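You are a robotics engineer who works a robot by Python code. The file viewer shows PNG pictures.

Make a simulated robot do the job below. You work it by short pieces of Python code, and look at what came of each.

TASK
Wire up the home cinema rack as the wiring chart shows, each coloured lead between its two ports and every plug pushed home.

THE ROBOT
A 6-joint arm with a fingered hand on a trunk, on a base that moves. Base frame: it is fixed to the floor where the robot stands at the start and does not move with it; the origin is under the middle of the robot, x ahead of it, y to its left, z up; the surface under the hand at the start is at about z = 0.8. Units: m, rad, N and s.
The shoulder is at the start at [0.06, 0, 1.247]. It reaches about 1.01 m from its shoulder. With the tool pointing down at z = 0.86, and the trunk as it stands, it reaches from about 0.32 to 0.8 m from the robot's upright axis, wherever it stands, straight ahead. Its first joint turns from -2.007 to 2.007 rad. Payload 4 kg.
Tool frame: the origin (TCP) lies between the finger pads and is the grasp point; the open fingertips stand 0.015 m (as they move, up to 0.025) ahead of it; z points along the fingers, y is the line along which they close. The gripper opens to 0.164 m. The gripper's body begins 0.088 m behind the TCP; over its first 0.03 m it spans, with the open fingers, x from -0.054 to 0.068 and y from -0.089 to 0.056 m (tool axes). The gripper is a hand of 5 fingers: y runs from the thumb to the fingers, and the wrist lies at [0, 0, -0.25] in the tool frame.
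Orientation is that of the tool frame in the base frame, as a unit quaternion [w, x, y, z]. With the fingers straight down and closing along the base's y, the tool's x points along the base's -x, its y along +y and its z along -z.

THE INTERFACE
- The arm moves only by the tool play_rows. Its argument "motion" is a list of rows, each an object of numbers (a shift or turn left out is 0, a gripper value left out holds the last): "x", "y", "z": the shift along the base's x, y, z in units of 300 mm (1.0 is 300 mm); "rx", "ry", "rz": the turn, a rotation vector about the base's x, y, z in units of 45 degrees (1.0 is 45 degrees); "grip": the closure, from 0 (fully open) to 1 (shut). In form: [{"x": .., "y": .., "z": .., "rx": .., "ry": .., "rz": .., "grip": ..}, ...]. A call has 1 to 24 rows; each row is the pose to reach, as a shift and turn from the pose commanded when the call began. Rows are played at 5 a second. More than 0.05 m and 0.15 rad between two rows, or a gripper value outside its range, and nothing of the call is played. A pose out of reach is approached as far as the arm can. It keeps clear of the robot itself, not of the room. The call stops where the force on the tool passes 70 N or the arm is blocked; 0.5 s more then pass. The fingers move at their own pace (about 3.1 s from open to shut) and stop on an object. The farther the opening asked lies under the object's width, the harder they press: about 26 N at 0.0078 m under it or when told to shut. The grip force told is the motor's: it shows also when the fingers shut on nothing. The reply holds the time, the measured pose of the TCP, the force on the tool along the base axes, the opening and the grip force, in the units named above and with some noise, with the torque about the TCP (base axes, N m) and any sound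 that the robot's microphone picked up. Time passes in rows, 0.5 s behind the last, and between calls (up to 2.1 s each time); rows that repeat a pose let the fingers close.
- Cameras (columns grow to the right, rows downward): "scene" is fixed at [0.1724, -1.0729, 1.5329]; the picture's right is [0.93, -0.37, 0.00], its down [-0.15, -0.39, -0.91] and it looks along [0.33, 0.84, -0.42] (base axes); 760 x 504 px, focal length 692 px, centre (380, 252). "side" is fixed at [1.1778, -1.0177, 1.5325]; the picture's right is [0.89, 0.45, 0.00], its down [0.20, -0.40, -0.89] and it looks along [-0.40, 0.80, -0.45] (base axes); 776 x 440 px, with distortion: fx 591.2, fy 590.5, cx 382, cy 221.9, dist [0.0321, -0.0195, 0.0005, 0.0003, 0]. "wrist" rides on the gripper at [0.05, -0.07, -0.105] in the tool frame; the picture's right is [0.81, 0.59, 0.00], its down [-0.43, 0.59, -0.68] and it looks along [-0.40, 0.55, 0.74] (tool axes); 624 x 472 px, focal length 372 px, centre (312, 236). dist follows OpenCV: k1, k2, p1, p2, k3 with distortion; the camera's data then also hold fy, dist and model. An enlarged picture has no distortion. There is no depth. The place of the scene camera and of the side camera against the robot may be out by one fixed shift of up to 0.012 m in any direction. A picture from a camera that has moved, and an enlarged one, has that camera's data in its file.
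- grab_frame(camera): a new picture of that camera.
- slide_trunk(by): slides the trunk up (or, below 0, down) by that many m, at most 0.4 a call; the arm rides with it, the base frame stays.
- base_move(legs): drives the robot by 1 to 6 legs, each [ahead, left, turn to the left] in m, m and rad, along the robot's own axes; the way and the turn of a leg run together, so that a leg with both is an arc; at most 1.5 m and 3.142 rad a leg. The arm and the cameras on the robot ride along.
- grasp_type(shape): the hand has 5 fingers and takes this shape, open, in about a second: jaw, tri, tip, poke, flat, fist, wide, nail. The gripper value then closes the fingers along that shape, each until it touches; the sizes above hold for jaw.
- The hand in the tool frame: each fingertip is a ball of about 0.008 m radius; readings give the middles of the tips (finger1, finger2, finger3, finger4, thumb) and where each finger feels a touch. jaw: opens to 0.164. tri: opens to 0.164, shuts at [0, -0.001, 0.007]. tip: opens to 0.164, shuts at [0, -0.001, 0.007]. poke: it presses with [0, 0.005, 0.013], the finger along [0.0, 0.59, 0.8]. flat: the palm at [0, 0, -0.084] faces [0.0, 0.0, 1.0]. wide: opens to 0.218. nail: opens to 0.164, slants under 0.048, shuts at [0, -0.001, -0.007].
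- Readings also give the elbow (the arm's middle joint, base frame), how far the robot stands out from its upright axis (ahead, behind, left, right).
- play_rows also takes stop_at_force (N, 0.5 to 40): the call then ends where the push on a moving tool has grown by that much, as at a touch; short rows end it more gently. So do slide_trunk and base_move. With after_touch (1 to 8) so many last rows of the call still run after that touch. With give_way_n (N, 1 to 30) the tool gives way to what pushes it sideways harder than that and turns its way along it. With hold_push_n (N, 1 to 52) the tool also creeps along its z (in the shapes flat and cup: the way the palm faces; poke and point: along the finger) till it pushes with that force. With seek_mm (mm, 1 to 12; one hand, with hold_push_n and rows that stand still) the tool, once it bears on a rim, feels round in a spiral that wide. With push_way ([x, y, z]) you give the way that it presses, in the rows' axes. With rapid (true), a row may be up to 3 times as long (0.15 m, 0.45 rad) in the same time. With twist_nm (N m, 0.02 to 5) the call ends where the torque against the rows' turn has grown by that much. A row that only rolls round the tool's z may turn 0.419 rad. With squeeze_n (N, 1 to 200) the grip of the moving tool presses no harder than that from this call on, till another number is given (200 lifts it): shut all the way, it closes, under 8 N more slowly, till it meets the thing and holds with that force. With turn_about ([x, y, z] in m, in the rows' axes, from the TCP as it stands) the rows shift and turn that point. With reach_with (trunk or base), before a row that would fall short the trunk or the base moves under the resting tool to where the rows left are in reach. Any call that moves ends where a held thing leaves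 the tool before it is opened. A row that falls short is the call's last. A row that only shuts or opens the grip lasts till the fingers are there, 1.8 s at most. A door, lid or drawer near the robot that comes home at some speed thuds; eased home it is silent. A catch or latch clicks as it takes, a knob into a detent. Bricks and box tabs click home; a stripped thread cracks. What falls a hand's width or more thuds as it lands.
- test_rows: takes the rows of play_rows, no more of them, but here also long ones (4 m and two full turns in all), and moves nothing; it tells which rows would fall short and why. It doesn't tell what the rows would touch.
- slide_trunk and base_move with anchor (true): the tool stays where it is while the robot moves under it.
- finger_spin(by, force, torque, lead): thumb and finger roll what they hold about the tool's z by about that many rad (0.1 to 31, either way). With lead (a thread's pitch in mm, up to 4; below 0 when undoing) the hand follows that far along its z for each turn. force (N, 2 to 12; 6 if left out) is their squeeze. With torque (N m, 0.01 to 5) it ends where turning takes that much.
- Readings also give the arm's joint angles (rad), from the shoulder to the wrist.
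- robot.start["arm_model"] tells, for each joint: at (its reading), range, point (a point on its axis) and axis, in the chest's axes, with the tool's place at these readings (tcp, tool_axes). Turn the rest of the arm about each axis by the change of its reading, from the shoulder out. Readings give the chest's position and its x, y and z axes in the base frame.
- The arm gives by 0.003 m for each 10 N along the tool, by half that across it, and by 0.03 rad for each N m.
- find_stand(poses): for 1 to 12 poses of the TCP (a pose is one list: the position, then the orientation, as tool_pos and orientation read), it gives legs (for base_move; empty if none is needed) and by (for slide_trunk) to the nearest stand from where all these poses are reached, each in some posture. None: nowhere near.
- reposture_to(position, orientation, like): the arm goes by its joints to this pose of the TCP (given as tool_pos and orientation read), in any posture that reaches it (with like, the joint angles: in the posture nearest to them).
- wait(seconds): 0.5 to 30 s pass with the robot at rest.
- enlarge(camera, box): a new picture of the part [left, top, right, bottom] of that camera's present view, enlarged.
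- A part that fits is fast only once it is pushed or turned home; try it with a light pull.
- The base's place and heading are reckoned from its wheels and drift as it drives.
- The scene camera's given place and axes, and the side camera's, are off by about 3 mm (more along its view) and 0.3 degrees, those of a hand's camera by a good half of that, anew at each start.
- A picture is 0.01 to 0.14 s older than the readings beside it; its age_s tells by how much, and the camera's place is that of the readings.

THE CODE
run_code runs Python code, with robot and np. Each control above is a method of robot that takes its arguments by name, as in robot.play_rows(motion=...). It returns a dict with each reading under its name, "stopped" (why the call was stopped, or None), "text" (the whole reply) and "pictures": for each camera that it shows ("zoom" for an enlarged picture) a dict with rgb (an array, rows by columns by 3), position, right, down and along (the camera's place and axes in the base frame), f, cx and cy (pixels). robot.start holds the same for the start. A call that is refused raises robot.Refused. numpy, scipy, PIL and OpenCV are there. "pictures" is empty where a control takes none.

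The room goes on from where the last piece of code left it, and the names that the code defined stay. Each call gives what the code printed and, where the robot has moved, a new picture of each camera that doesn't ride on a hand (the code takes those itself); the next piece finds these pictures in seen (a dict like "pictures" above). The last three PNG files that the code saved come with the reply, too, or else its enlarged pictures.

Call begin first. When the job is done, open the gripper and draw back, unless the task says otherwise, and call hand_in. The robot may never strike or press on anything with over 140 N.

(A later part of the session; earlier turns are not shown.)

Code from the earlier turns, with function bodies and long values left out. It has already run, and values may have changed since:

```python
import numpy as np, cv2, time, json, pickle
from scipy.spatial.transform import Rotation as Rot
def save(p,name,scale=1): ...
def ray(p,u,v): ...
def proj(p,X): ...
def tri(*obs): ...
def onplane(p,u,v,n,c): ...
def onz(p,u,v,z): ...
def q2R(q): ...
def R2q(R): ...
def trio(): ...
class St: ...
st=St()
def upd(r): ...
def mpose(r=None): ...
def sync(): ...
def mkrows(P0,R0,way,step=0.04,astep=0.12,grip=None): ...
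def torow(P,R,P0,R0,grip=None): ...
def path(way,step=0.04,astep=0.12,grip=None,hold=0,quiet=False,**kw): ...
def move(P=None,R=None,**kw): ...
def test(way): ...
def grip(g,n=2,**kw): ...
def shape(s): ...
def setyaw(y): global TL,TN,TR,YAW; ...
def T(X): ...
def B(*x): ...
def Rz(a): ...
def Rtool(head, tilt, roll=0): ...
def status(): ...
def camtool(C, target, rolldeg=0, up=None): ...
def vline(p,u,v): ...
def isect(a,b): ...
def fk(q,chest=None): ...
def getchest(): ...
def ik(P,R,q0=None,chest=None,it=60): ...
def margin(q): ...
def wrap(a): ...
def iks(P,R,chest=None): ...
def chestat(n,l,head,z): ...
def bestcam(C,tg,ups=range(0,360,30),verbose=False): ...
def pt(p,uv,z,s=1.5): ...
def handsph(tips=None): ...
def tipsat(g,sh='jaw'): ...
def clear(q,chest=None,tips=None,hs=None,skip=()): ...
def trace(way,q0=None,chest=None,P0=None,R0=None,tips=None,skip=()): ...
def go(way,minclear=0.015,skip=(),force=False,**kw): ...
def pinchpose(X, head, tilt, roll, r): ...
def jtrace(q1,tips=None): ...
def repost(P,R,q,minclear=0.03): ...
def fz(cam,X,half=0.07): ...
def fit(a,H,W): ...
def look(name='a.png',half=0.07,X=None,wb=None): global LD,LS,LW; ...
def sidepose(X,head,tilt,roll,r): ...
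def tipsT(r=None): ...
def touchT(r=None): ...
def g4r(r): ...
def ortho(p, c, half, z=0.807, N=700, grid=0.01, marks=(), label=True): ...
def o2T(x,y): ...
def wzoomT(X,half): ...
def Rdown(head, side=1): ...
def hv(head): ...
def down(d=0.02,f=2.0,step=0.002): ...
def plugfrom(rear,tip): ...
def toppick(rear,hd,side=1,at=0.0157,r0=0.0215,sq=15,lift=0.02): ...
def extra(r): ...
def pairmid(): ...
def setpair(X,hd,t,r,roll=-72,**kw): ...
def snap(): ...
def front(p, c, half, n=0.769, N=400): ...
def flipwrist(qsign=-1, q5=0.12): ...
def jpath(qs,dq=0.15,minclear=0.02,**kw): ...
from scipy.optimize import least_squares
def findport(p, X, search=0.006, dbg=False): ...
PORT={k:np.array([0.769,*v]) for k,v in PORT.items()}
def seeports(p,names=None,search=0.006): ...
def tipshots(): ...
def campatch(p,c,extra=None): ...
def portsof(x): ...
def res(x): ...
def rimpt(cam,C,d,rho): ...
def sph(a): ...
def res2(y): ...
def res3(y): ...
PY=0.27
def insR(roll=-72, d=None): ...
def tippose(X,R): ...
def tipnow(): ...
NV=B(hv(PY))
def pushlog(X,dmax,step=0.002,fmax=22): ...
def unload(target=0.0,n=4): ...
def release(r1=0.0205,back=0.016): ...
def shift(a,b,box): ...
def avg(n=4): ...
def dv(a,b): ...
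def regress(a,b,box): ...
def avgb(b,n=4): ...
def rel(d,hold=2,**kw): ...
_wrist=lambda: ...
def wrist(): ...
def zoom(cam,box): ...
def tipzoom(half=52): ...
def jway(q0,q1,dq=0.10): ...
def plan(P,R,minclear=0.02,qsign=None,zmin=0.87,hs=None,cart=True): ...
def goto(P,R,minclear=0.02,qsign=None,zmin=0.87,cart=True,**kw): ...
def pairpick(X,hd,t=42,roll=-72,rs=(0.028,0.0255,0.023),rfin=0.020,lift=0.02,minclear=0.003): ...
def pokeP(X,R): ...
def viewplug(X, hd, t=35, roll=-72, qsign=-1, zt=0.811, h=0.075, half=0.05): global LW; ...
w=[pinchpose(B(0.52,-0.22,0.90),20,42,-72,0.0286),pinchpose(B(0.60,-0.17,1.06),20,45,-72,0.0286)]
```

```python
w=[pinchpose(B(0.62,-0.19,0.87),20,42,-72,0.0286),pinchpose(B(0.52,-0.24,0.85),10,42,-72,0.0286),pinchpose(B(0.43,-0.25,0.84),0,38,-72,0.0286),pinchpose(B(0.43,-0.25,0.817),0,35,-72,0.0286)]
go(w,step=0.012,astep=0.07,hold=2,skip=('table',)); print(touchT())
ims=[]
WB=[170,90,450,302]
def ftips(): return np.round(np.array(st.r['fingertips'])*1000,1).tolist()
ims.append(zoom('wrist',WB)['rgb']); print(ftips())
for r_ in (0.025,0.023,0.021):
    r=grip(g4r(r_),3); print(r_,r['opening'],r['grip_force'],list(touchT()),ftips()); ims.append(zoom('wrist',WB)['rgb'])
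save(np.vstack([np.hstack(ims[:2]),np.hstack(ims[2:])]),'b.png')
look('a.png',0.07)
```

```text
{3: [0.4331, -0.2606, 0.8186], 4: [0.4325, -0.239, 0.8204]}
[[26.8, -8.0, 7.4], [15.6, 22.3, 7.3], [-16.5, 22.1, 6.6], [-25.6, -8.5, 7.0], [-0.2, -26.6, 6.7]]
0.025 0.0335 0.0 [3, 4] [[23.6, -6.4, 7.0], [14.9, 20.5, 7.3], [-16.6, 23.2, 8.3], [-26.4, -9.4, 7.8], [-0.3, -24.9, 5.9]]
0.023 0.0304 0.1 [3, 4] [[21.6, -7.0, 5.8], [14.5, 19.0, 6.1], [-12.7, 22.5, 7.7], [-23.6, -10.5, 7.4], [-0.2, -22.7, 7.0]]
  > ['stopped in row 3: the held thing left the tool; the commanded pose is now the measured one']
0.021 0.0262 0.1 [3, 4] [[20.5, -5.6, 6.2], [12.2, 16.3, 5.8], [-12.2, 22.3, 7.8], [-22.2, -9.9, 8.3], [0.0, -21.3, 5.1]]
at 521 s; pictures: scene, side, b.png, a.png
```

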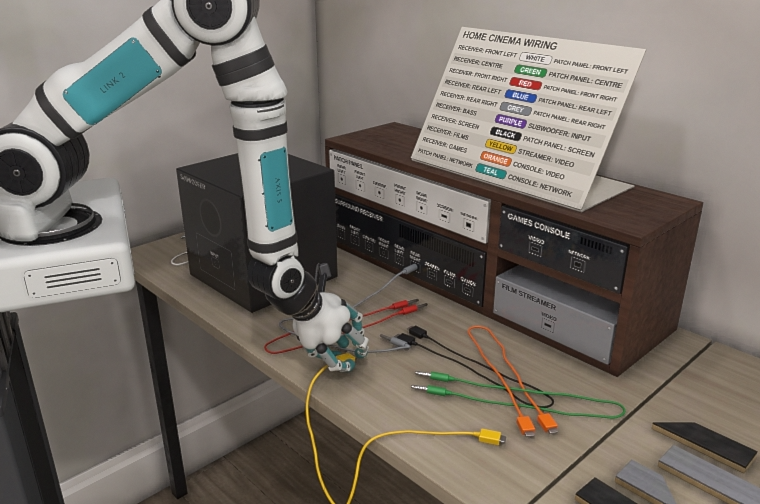

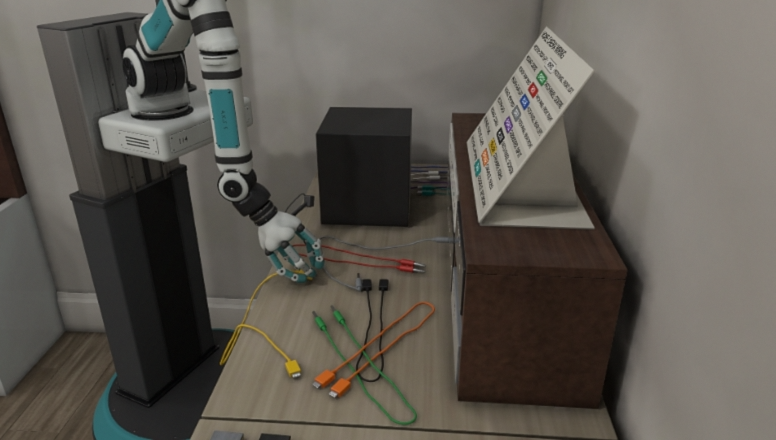

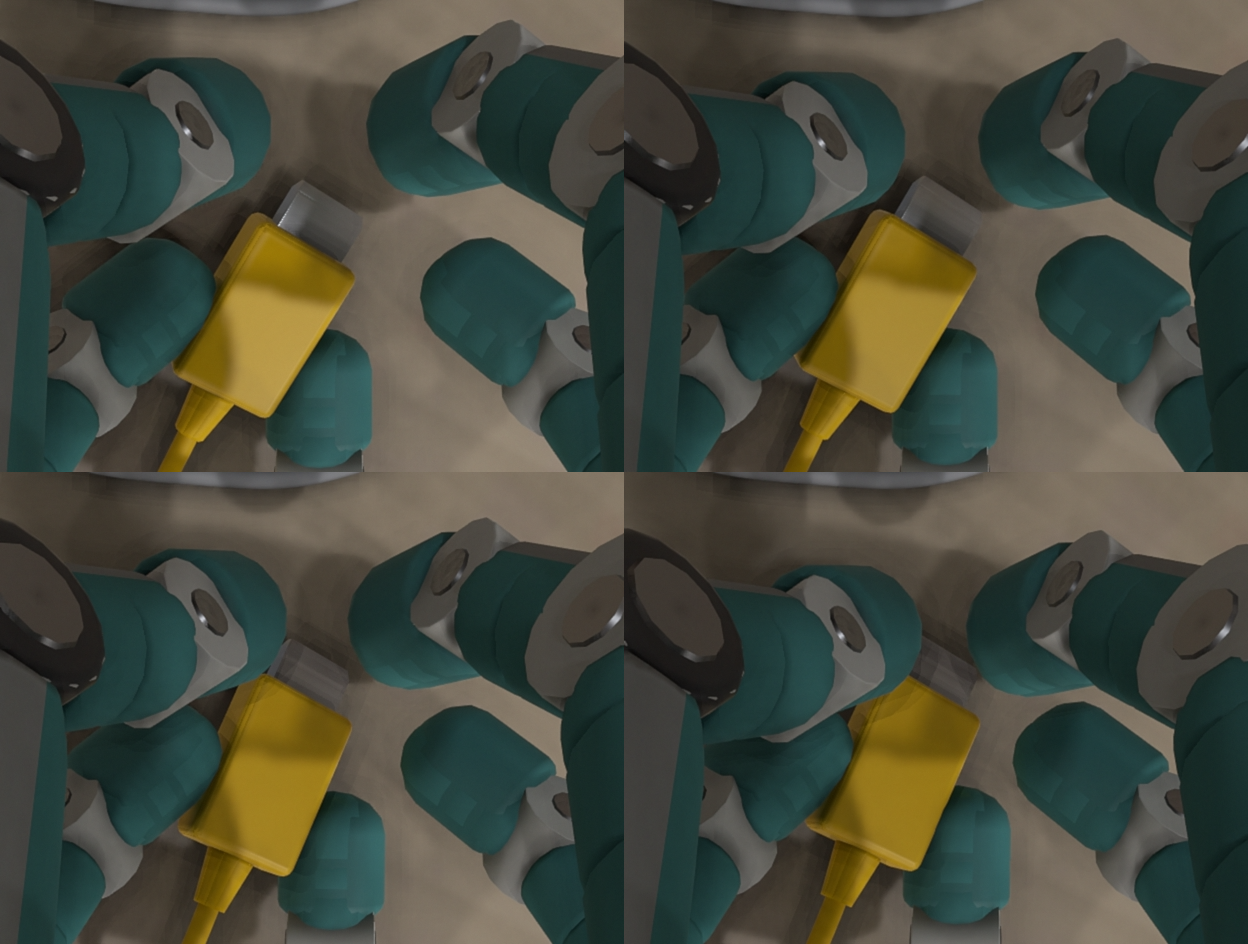

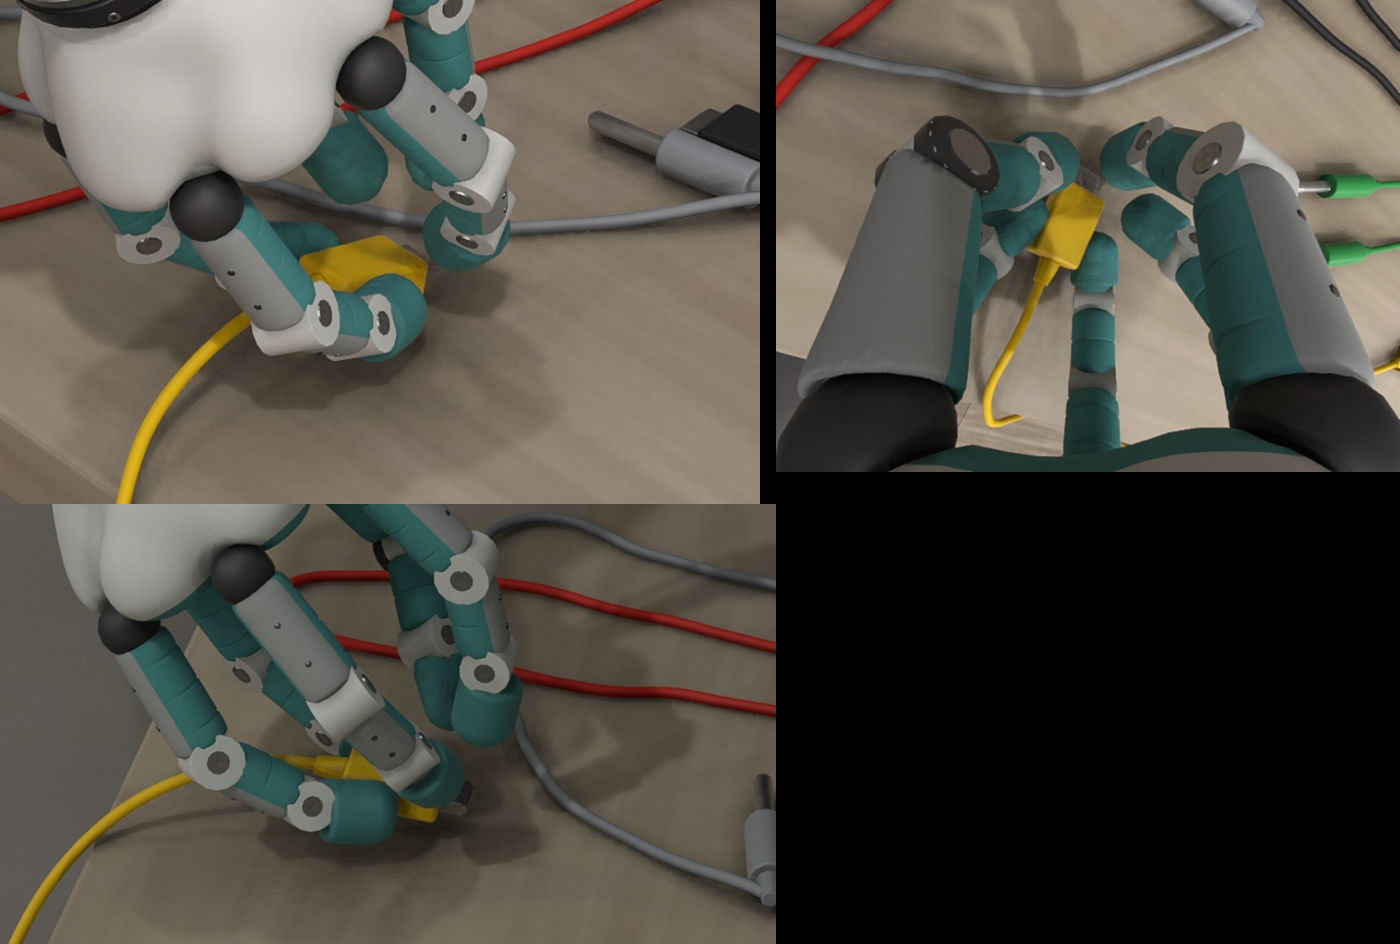

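```python
P0=T(st.P)
go([(B(P0+[0.02,0.01,0.03]),st.R),(B(P0+[0.17,0.12,0.10]),st.R)],step=0.01,hold=3,skip=('table',)); print(touchT()); status()
save(zoom('wrist',WB),'a.png')
```

```text
{3: [0.6081, -0.1417, 0.9207], 4: [0.6076, -0.1205, 0.9201]}
T [ 0.617  -0.1311  0.9351] q [-0.103, 0.954, 0.032, 0.281] F [-0.3, -0.7, -0.3] open 0.0266 gf 0.1 J [-0.129, 0.607, 0.0, 2.128, -0.658, -0.237, 2.321] base [0.0003, -0.0001, 0.005] trunk [-0.758, 0.232]
at 529 s; pictures: scene, side, a.png
```

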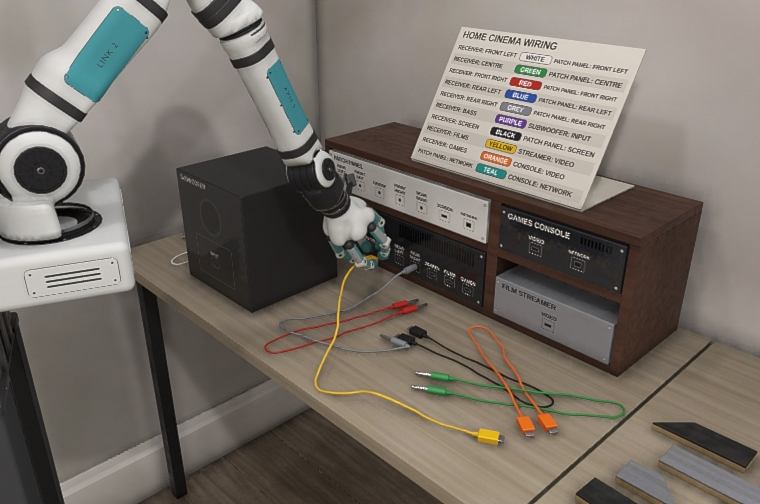

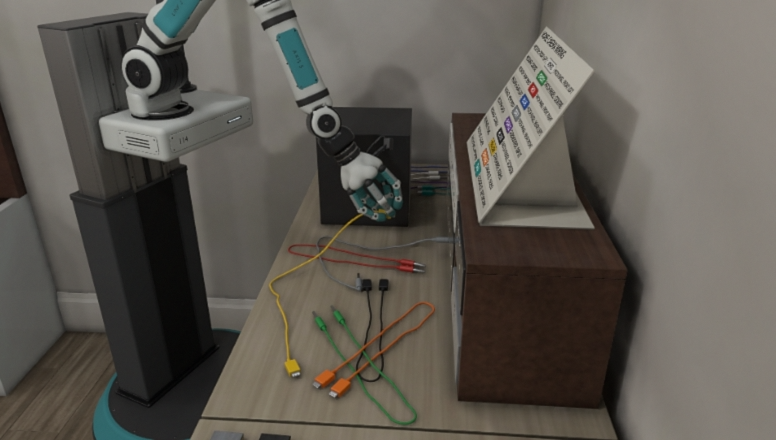

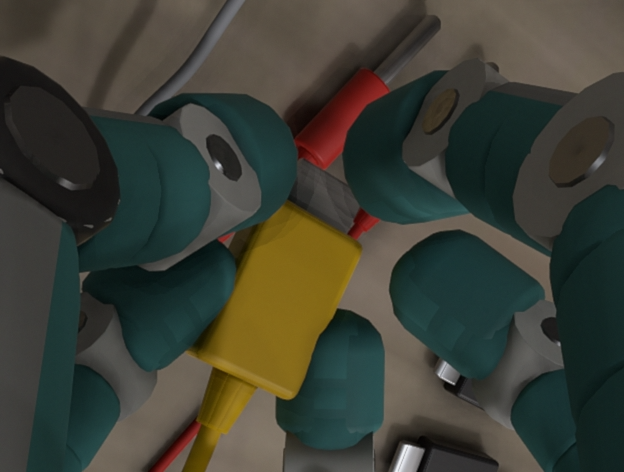

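```python
go([(st.P+B(0.01,0,-0.072),st.R)],step=0.01,hold=1,skip=('table',))
ims=[]
for r_ in (0.019,0.0175,0.016,0.0145):
    r=grip(g4r(r_),3); print(r_,r['opening'],r['grip_force'],list(touchT()),ftips()); ims.append(zoom('wrist',WB)['rgb'])
    if not touchT(): break
while len(ims)<4: ims.append(ims[-1])
save(np.vstack([np.hstack(ims[:2]),np.hstack(ims[2:])]),'b.png')
look('a.png',0.06)
```

```text
0.019 0.024 8.6 [3, 4] [[7.6, -3.4, -0.3], [8.1, 9.9, 2.8], [-3.7, 16.3, 4.3], [-15.3, -13.4, 4.6], [0.3, -12.2, 2.1]]
0.0175 0.0239 17.0 [2, 3, 4] [[5.2, -0.9, -0.3], [8.1, 9.9, 2.8], [-2.9, 17.5, 4.0], [-12.7, -11.2, 3.9], [0.1, -10.4, 1.3]]
0.016 0.0239 17.8 [3, 4] [[3.8, -1.6, -3.2], [7.6, 9.2, 3.5], [-1.6, 16.6, 4.5], [-12.7, -11.2, 3.9], [-0.4, -10.9, 1.5]]
0.0145 0.0239 18.1 [3, 4] [[3.8, -1.6, -3.2], [7.6, 9.2, 3.5], [-1.6, 16.6, 4.5], [-12.7, -11.2, 3.9], [-0.4, -10.9, 1.5]]
at 535 s; pictures: scene, side, b.png, a.png
```

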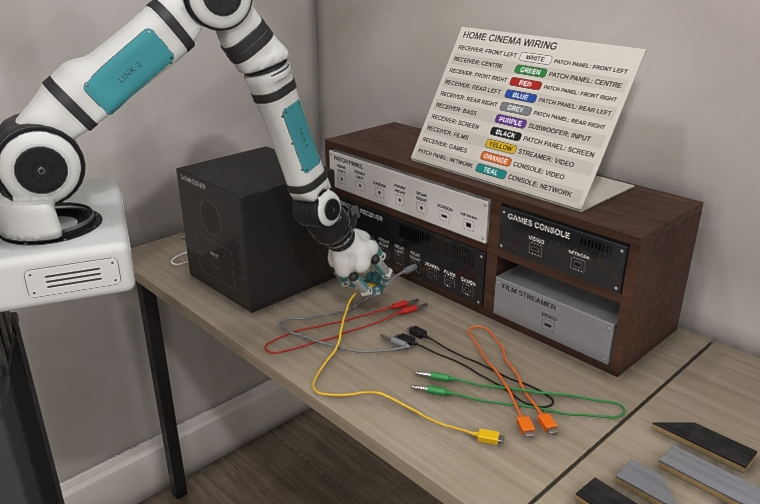

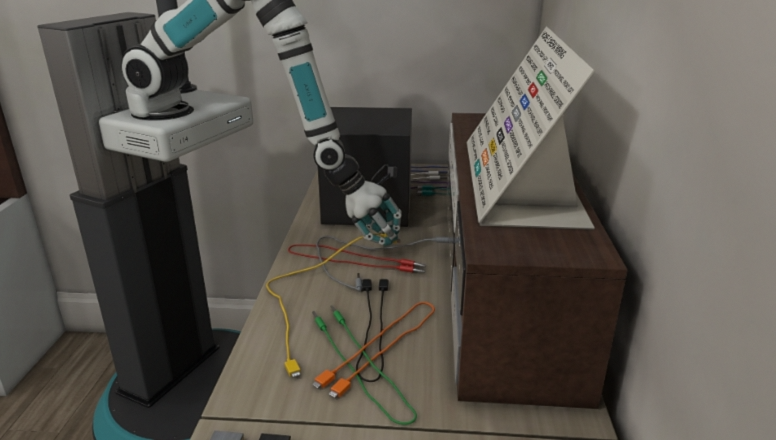

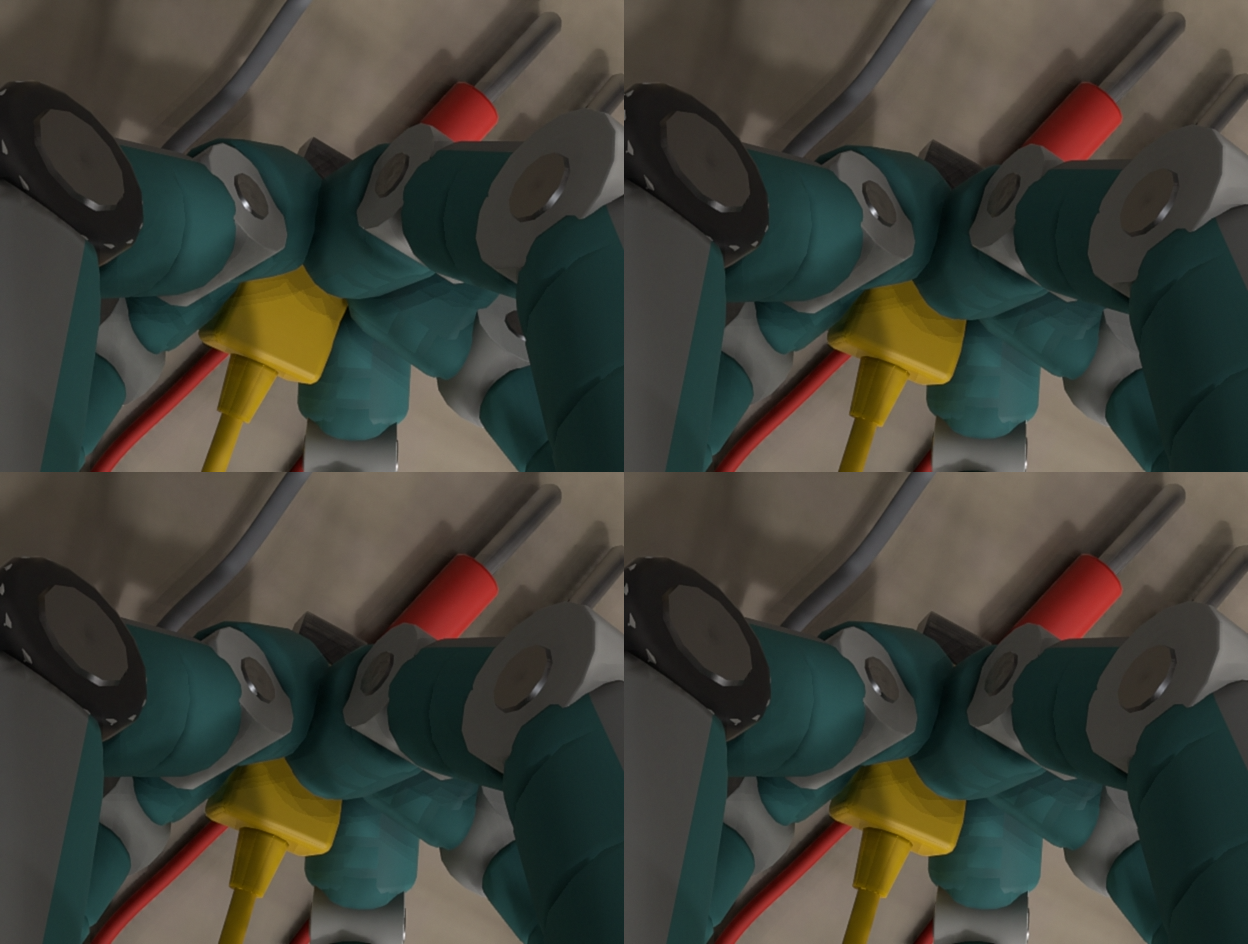

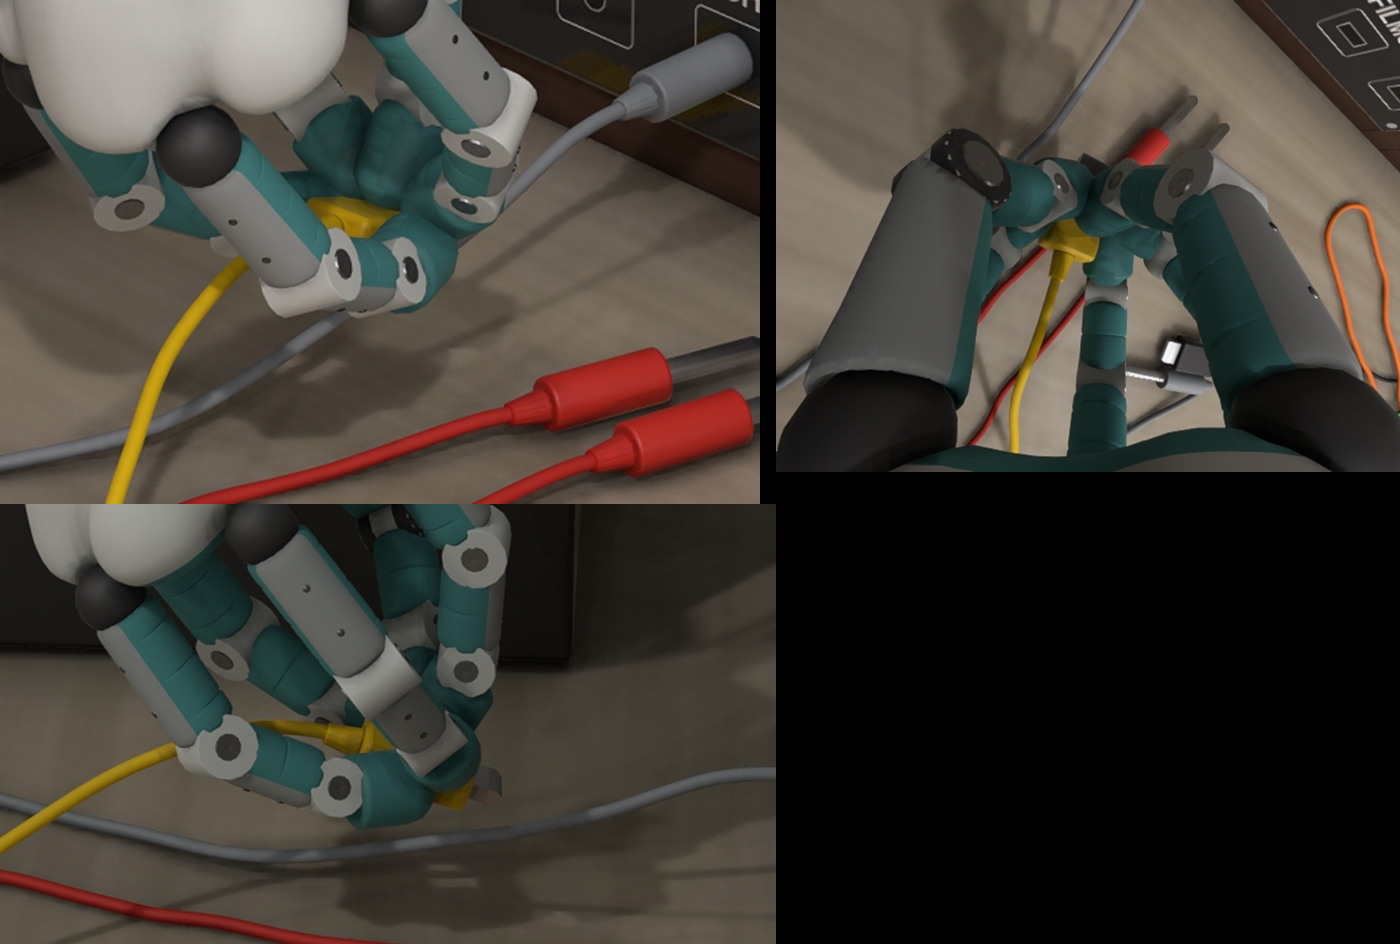

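```python
R=Rtool(0,58,-72); P=B(0.66,-0.21,0.885)
print(trace([(P,R)]))
go([(P,R)],step=0.012,astep=0.07,hold=3); print(touchT(),st.r['grip_force']); status()
def shots(X=None,hs=0.035,wb=(235,125,385,300)):
    global LS,LD,LW,SP,SR
    SP,SR=st.P.copy(),st.R.copy()
    X=SP+SR@np.array([0,0,0.012]) if X is None else X
    LS=fz('scene',X,hs); LD=fz('side',X,hs); 
    cx,cy=(wb[0]+wb[2])/2,(wb[1]+wb[3])/2; h=(wb[3]-wb[1])/2
    LW=zoom('wrist',[cx-h*1.322,cy-h,cx+h*1.322,cy+h])
    save(LW,'a.png',1.5); save(LD,'b.png',1.5); save(LS,'c.png',1.5)
shots()
```

```text
{'q': array([ 0.06,  0.95,  0.  ,  1.98, -0.52, -0.82,  2.01]), 'margin': 0.53, 'maxstep': 0.08, 'err': 0.0, 'clear': {'table': (0.05, 'tip')}}
{3: [0.6615, -0.2204, 0.8787], 4: [0.6597, -0.1989, 0.877]} 20.8
T [ 0.6604 -0.2101  0.8859] q [-0.166, 0.875, 0.03, 0.455] F [0.4, -0.3, -0.1] open 0.0238 gf 20.8 J [0.065, 0.944, 0.0, 1.981, -0.527, -0.822, 2.014] base [0.0003, -0.0001, 0.005] trunk [-0.758, 0.232]
at 537 s; pictures: scene, side, a.png, b.png, c.png
```

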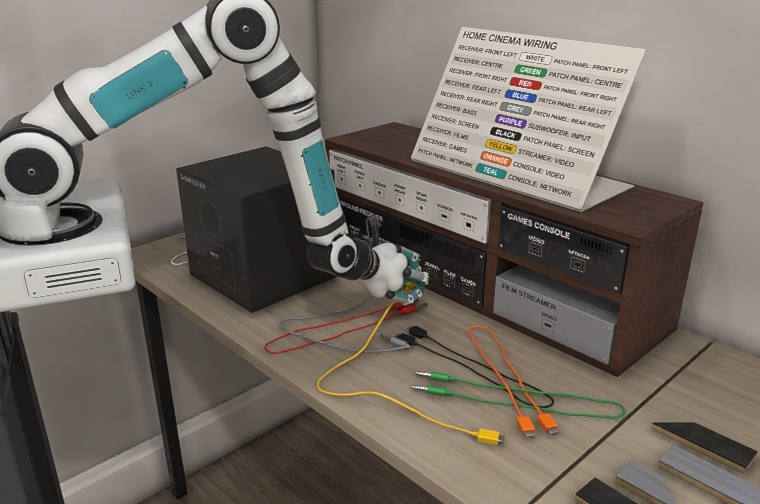

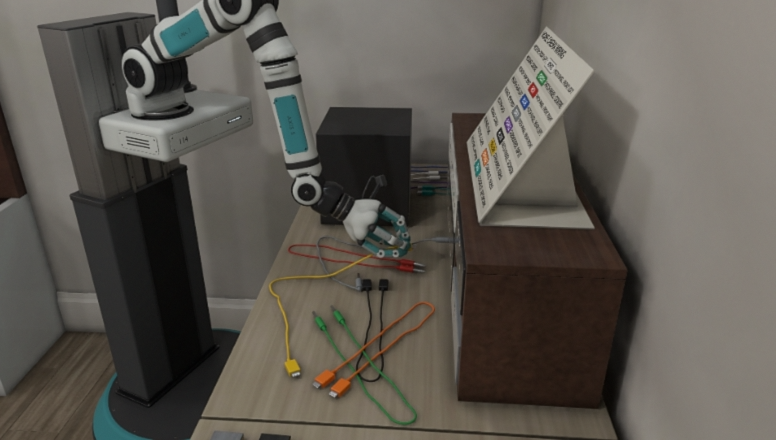

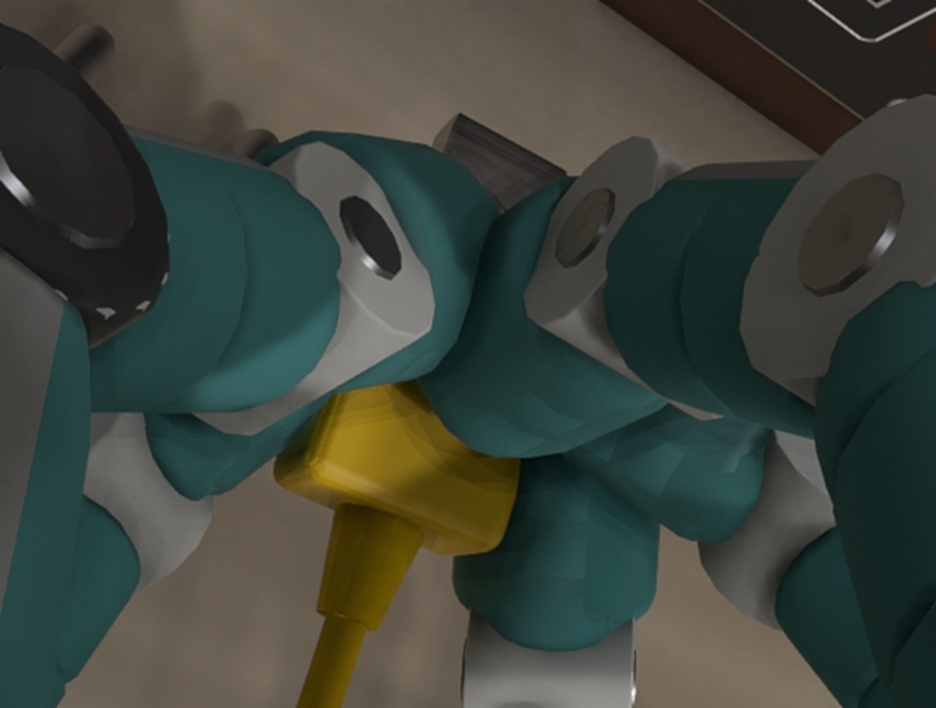

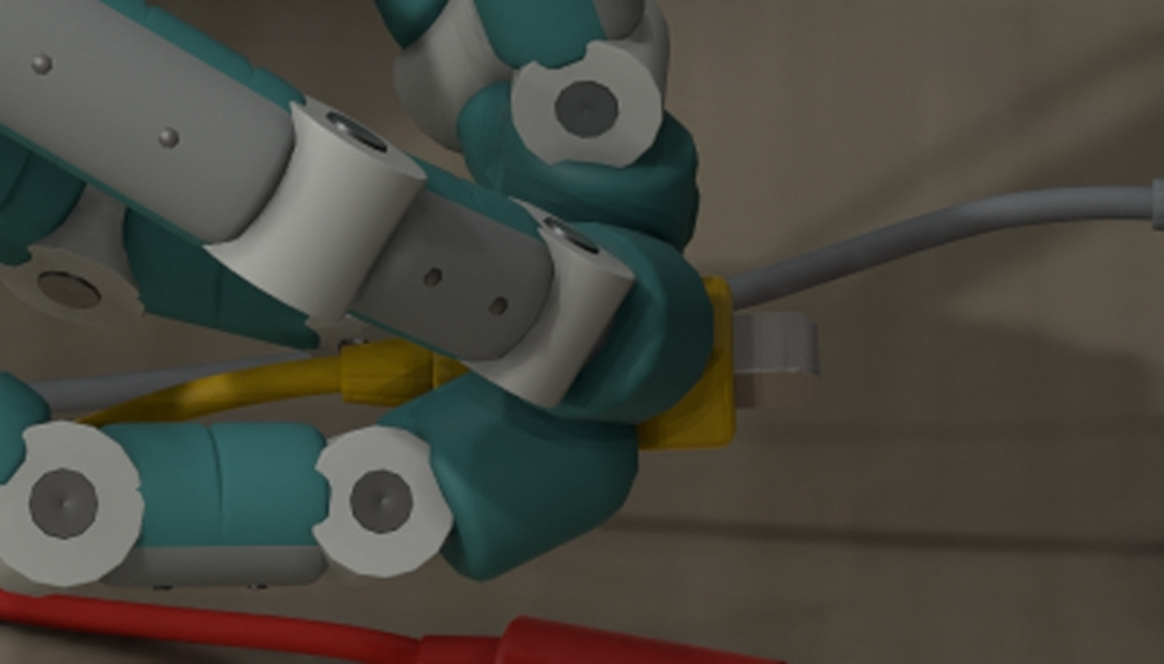

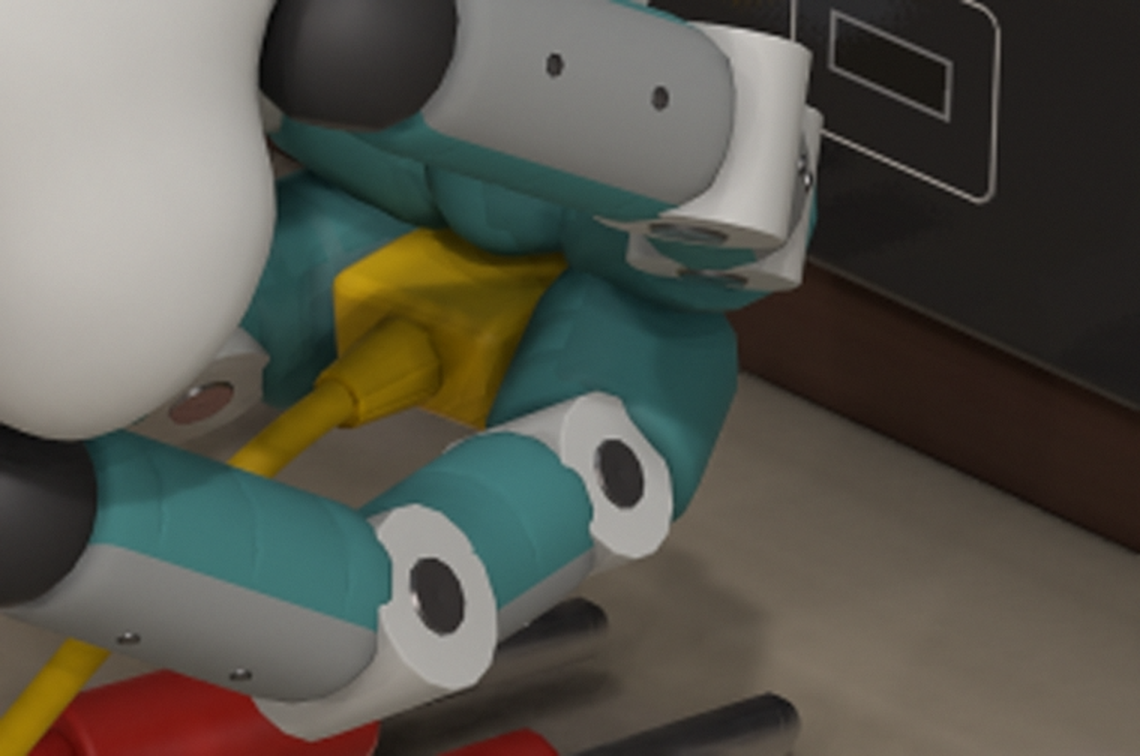

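```python
def hdmi_pts(g=None):
    tw,th,tl,bw,bh,bl,rl=g if g is not None else HG
    M={}
    for a,sz in (('T',1),('B',-1)):
        for b,sy in (('L',1),('R',-1)):
            M['t'+a+b]=(0,sy*tw/2,sz*th/2); M['b'+a+b]=(-tl,sy*tw/2,sz*th/2)
            M['f'+a+b]=(-tl-0.0003,sy*(bw/2-0.0003),sz*(bh/2-0.0003)); M['r'+a+b]=(-tl-bl+0.0003,sy*(bw/2-0.0003),sz*(bh/2-0.0003))
    M['e']=(-tl-bl-rl,0,0); M['r']=(-tl-bl,0,0); M['t']=(0,0,0)
    return {k:np.array(v,float) for k,v in M.items()}
HG=np.array([0.0137,0.0045,0.010,0.020,0.011,0.031,0.011])
def fitplug(clicks,geo=None,ptsf=hdmi_pts,free=True,s=1.5,draw=True,wside=1.0):
    # clicks: {'w':{name:(u,v)}, 'd':..., 's':...}; a name 'a-b' is a point on the line a-b
    geo=HG if geo is None else geo
    cams={'w':LW,'d':LD,'s':LS}; Rb=np.stack([TN,TL,[0,0,1.]],1)
    def unpack(x): return SP+x[:3],Rot.from_rotvec(x[3:6]).as_matrix()@Rb,geo+x[10:]
    def pp(x,c,n):
        P,R,g=unpack(x); uv=proj(cams[c],P+R@ptsf(g)[n]); 
        k=cams[c]['f']/((P-cams[c]['position'])@cams[c]['along'])
        if c=='d': uv=uv+x[6:8]*k
        if c=='s': uv=uv+x[8:10]*k
        return uv,k
    def res(x):
        o=[]
        for c,d in clicks.items():
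            for n,uv in d.items():
                uv=np.array(uv,float)/s; sg=0.0002 if n[0] in 'tb' else 0.0004
                if '-' in n:
                    a,b=n.rstrip('0123456789').split('-'); (ua,k),(ub,_)=pp(x,c,a),pp(x,c,b); t=(ub-ua)/np.linalg.norm(ub-ua); e=uv-ua; o.append((e[0]*t[1]-e[1]*t[0])/k/sg)
                else: u,k=pp(x,c,n); o+=list((u-uv)/k/sg)
        return np.r_[o,x[6:10]/0.0012,x[10:]/(0.0006 if free else 1e-5)]
    x0=np.zeros(10+len(geo)); x0[:3]=TN*0.03
    f=least_squares(res,x0,x_scale=np.r_[[1e-3]*3,[0.02]*3,[1e-3]*(4+len(geo))],loss='soft_l1'); x=f.x; P,R,g=unpack(x)
    sd=np.sqrt(np.diag(np.linalg.inv(f.jac.T@f.jac)))
    st.tip=SR.T@(P-SP); st.Rp=SR.T@R; st.d=st.Rp[:,0]
    Rc=np.stack([LW['right'],LW['down'],LW['along']],1); st.tipc=Rc.T@(P-LW['position']); st.Rpc=Rc.T@R; st.geo=g; st.ptsf=ptsf
    print('tip T',T(P),'tool',st.tip,'ypr',Rot.from_matrix(TR.T@R).as_euler('ZYX',degrees=True).round(1),'sd',(sd[:3]*1000).round(2),np.degrees(sd[3:6]).round(1))
    print('geo',(g*1000).round(1),'camshift',(x[6:10]*1000).round(1),'res',np.abs(f.fun).max().round(1),np.sqrt((f.fun**2).mean()).round(2))
    if draw:
        ims=[]
        for c in 'wd':
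            im=cv2.resize(cams[c]['rgb'],None,fx=s,fy=s,interpolation=cv2.INTER_CUBIC)
            for n in ptsf(g): cv2.circle(im,tuple(np.round(pp(x,c,n)[0]*s).astype(int)),2,(255,0,255),-1)
            for n,uv in clicks.get(c,{}).items(): cv2.circle(im,tuple(np.round(uv).astype(int)),4,(0,255,0),1)
            ims.append(im[:660])
        save(np.hstack([ims[0][:,200:750],ims[1][:,250:950]]),'a.png')
    return x
x=fitplug({'w':{'tTL':(461,113),'tBL':(433,146),'tTL-tTR':(566,173),'rTL':(314,468),'rBL':(274,478),'rTR':(502,545),'rBR':(450,556),'e':(347,615)},
 'd':{'tTL':(816,313),'tTR':(819,372),'tBR':(817,407),'bTR':(736,373),'bBR':(736,408),'fTL':(732,279),'fBR':(733,446),'e':(343,374)},
 's':{'e':(336,402),'rTL':(335,277),'rTR':(490,335),'rBR':(484,429)}})
```

```text
tip T [ 0.6887 -0.2073  0.8754] tool [ 0.0058 -0.0047  0.0294] ypr [ 2.6 -2.4 -2.4] sd [0.54 0.35 0.74] [0.9 0.8 0.5]
geo [13.7  4.4  8.8 20.1 10.9 31.1 10.8] camshift [ 0.2  0.2  0.2 -0.7] res 9.1 1.54
at 537 s; pictures: a.png
```

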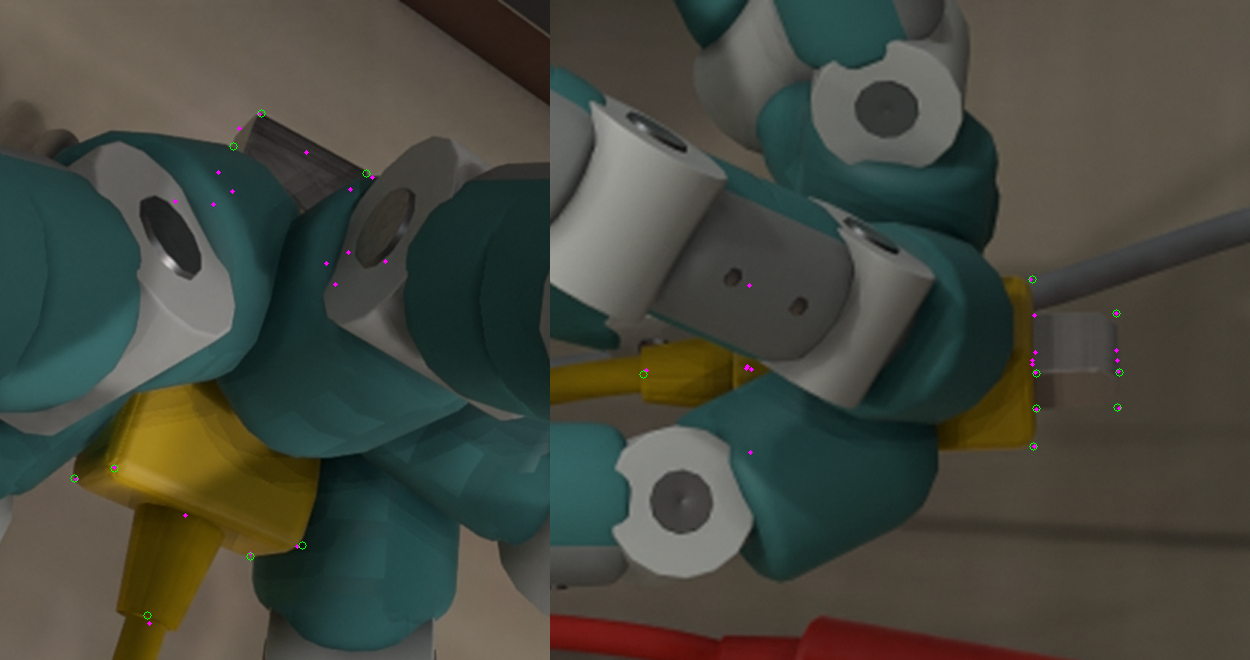

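```python
HG=np.array([0.0137,0.0044,0.009,0.020,0.011,0.031,0.011])
RK=np.stack([B(hv(PY)),B(hv(PY+90)),[0,0,1.]],1)
def insR6(flip=False): return RK@st.Rp.T
X=PORT['rFILMS']; print(X,NV,RK[:,0])
R=insR6(); P,_=tippose(X-hv(PY)*0.015,R)
hs=handsph(); print(trace([(P,R)]))
go([(P,R)],step=0.008,astep=0.05,hold=3,minclear=0.002); print(tipnow()-X,touchT())
w=wrist(); o=seeports(w); print({k:(round((v['l']-PORT[k][1])*1000,1),round((v['z']-PORT[k][2])*1000,1),round(v['score'],2)) for k,v in o.items()})
save(w,'b.png',1.5); save(tipzoom(70),'a.png',1.5)
```

```text
[ 0.7681 -0.2128  0.8448] [0.9254 0.379  0.    ] [0.9254 0.379  0.    ]
{'q': array([-0.  ,  1.07,  0.  ,  1.73, -0.5 , -0.66,  2.13]), 'margin': 0.63, 'maxstep': 0.06, 'err': 0.0, 'clear': {'table': (0.034, 'knuckle'), 'rack': (0.028, 'tip')}}
[-0.0139 -0.0003  0.0008] {2: [0.7312, -0.2237, 0.8558], 3: [0.7249, -0.225, 0.8484], 4: [0.7255, -0.2036, 0.8472]}
{'rFILMS': (np.float64(0.1), np.float64(1.1), 0.63), 'rSCR': (np.float64(-0.1), np.float64(1.2), 0.58)}
at 540 s; pictures: scene, side, b.png, a.png
```

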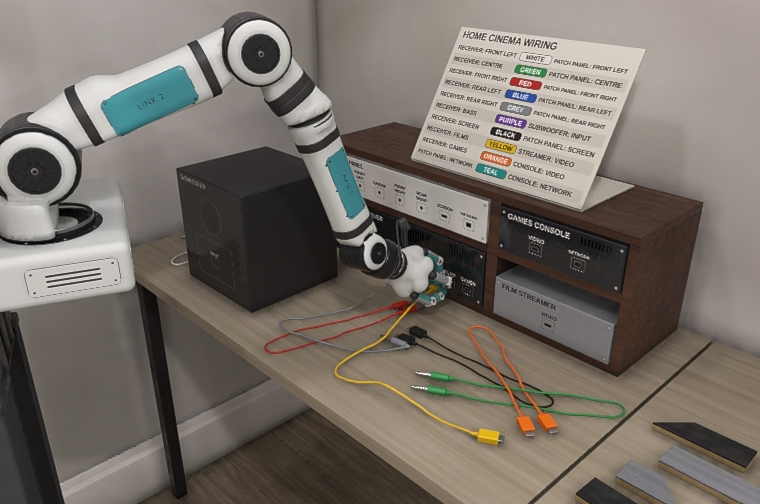

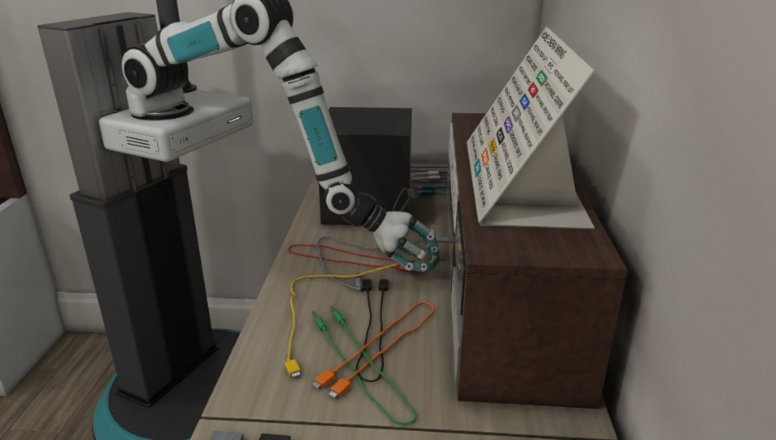

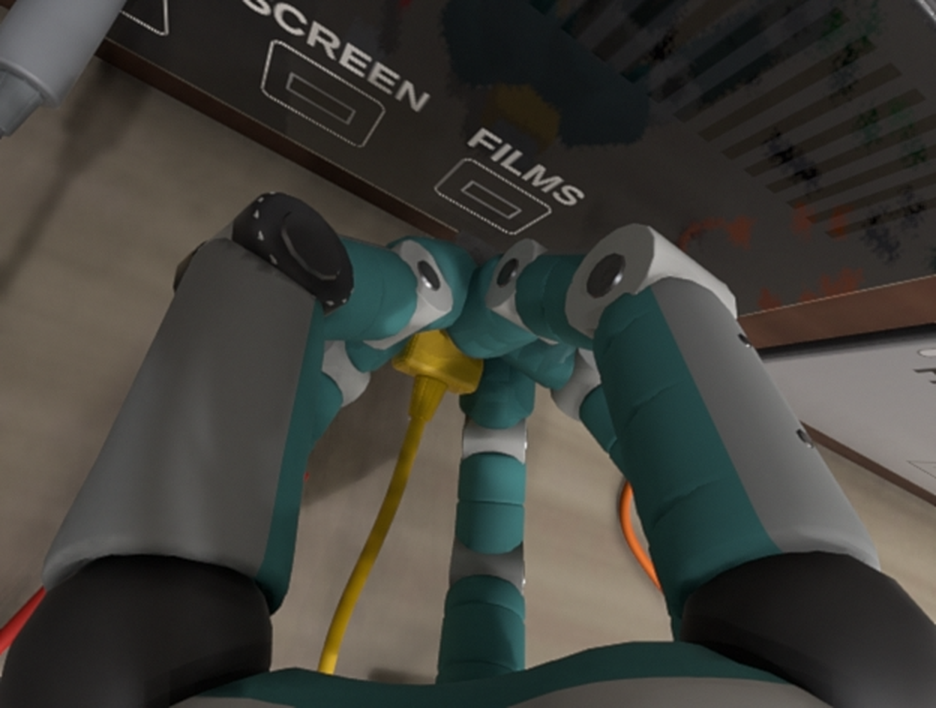

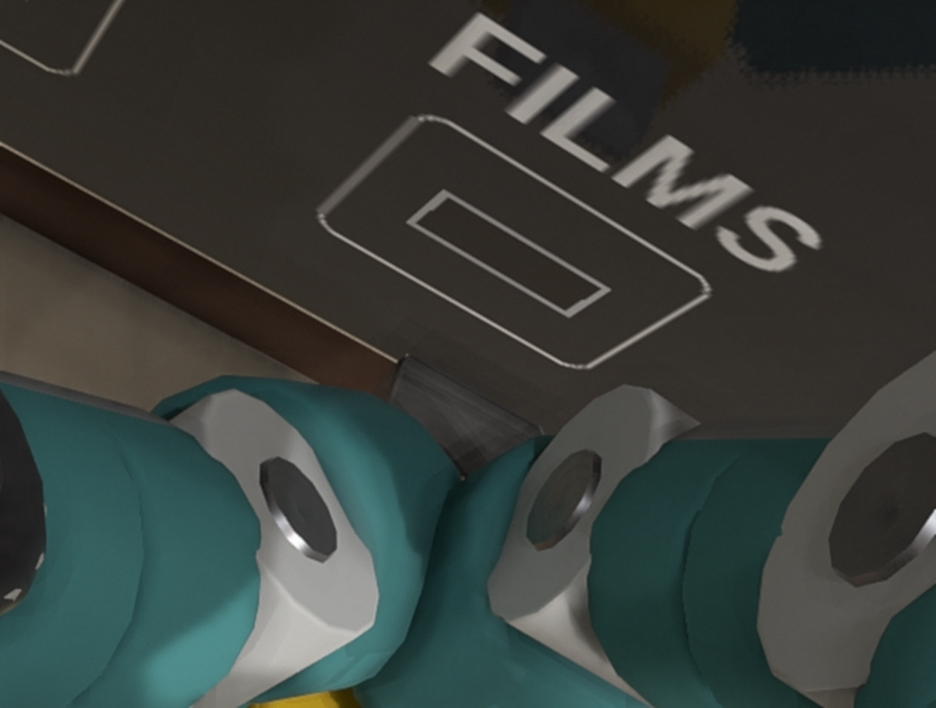

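```python
def camtip(w): return T(w['position']+np.stack([w['right'],w['down'],w['along']],1)@st.tipc)
def aim(name,n=3,do=True):
    X=PORT[name]; o=[]
    for i in range(n):
        robot.wait(seconds=0.5) if i else None
        w=tipzoom(75); f=findport(w,X,0.005); t=camtip(w); dn=X[0]-t[0]
        o.append([dn,f['l']-t[1]-dn*np.tan(np.radians(PY)),f['z']-t[2],f['score'],f['w'],f['h']])
    o=np.array(o); m=np.median(o,0); print('aim dn,dl,dz',(o[:,:3]*1000).round(1).tolist(),'score',m[3].round(2),'size',(m[4:]*1000).round(2))
    if do:
        if m[3]<0.25: raise Exception('port not seen')
        move(st.P+B(0,m[1],m[2]),hold=2,quiet=True)
    return m
def frontpic(name,nm='a.png',half=0.02):
    X=PORT[name]; w=tipzoom(60); im=front(w,(X[1],X[2]),half,n=X[0],N=640).copy(); k=639/(2*half)
    Rc=np.stack([w['right'],w['down'],w['along']],1); Pt=w['position']+Rc@st.tipc; Rp=Rc@st.Rpc
    for n,v in st.ptsf(st.geo).items():
        if n[0]=='t':
            u=proj(w,Pt+Rp@v); q=T(onplane(w,u[0],u[1],TN,X[0])); cv2.circle(im,(int((X[1]+half-q[1])*k),int((X[2]+half-q[2])*k)),2,(255,0,255),-1)
    st.fp=(X.copy(),half,k,w)
    save(np.hstack([im,cv2.resize(w['rgb'],(846,640),interpolation=cv2.INTER_CUBIC)]),nm)
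def probe(name,depth=0.004,f=2.5,dn=None):
    X=PORT[name]; d=X[0]-T(st.P+st.R@st.tip)[0]; P0=st.P.copy()
    if d>0.005: move(st.P+NV*(d-0.004),step=0.003,quiet=True); d=0.004
    for i in range(int(round((d+depth)/0.001))):
        r=move(st.P+NV*0.001,hold=2,quiet=True); F=T(r['mean force']); e=T(st.P+st.R@st.tip)-X
        print(round(e[0]*1000,1),F.round(1),extra(r),end=' | ')
        if -F[0]>f: print('blocked'); return False
    print('free'); return True
m=aim('rFILMS'); 
probe('rFILMS'); frontpic('rFILMS')
```

```text
aim dn,dl,dz [[13.8, 0.8, 0.5], [13.8, 0.8, 0.5], [13.8, 0.8, 0.5]] score 0.53 size [27.8  21.78]
-3.0 [ 0.2  0.2 -0.4] [] | -2.0 [ 0.   0.1 -0.1] [] | -1.0 [-0.5  0.  -0.2] [] | -0.0 [-1.2 -0.   0.1] [] | 1.0 [-1.7  0.  -0. ] [] | 2.0 [-1.5 -0.4 -0.3] [] | 3.0 [-3.6 -0.3  0.3] [] | blocked
at 549 s; pictures: scene, side, a.png
```

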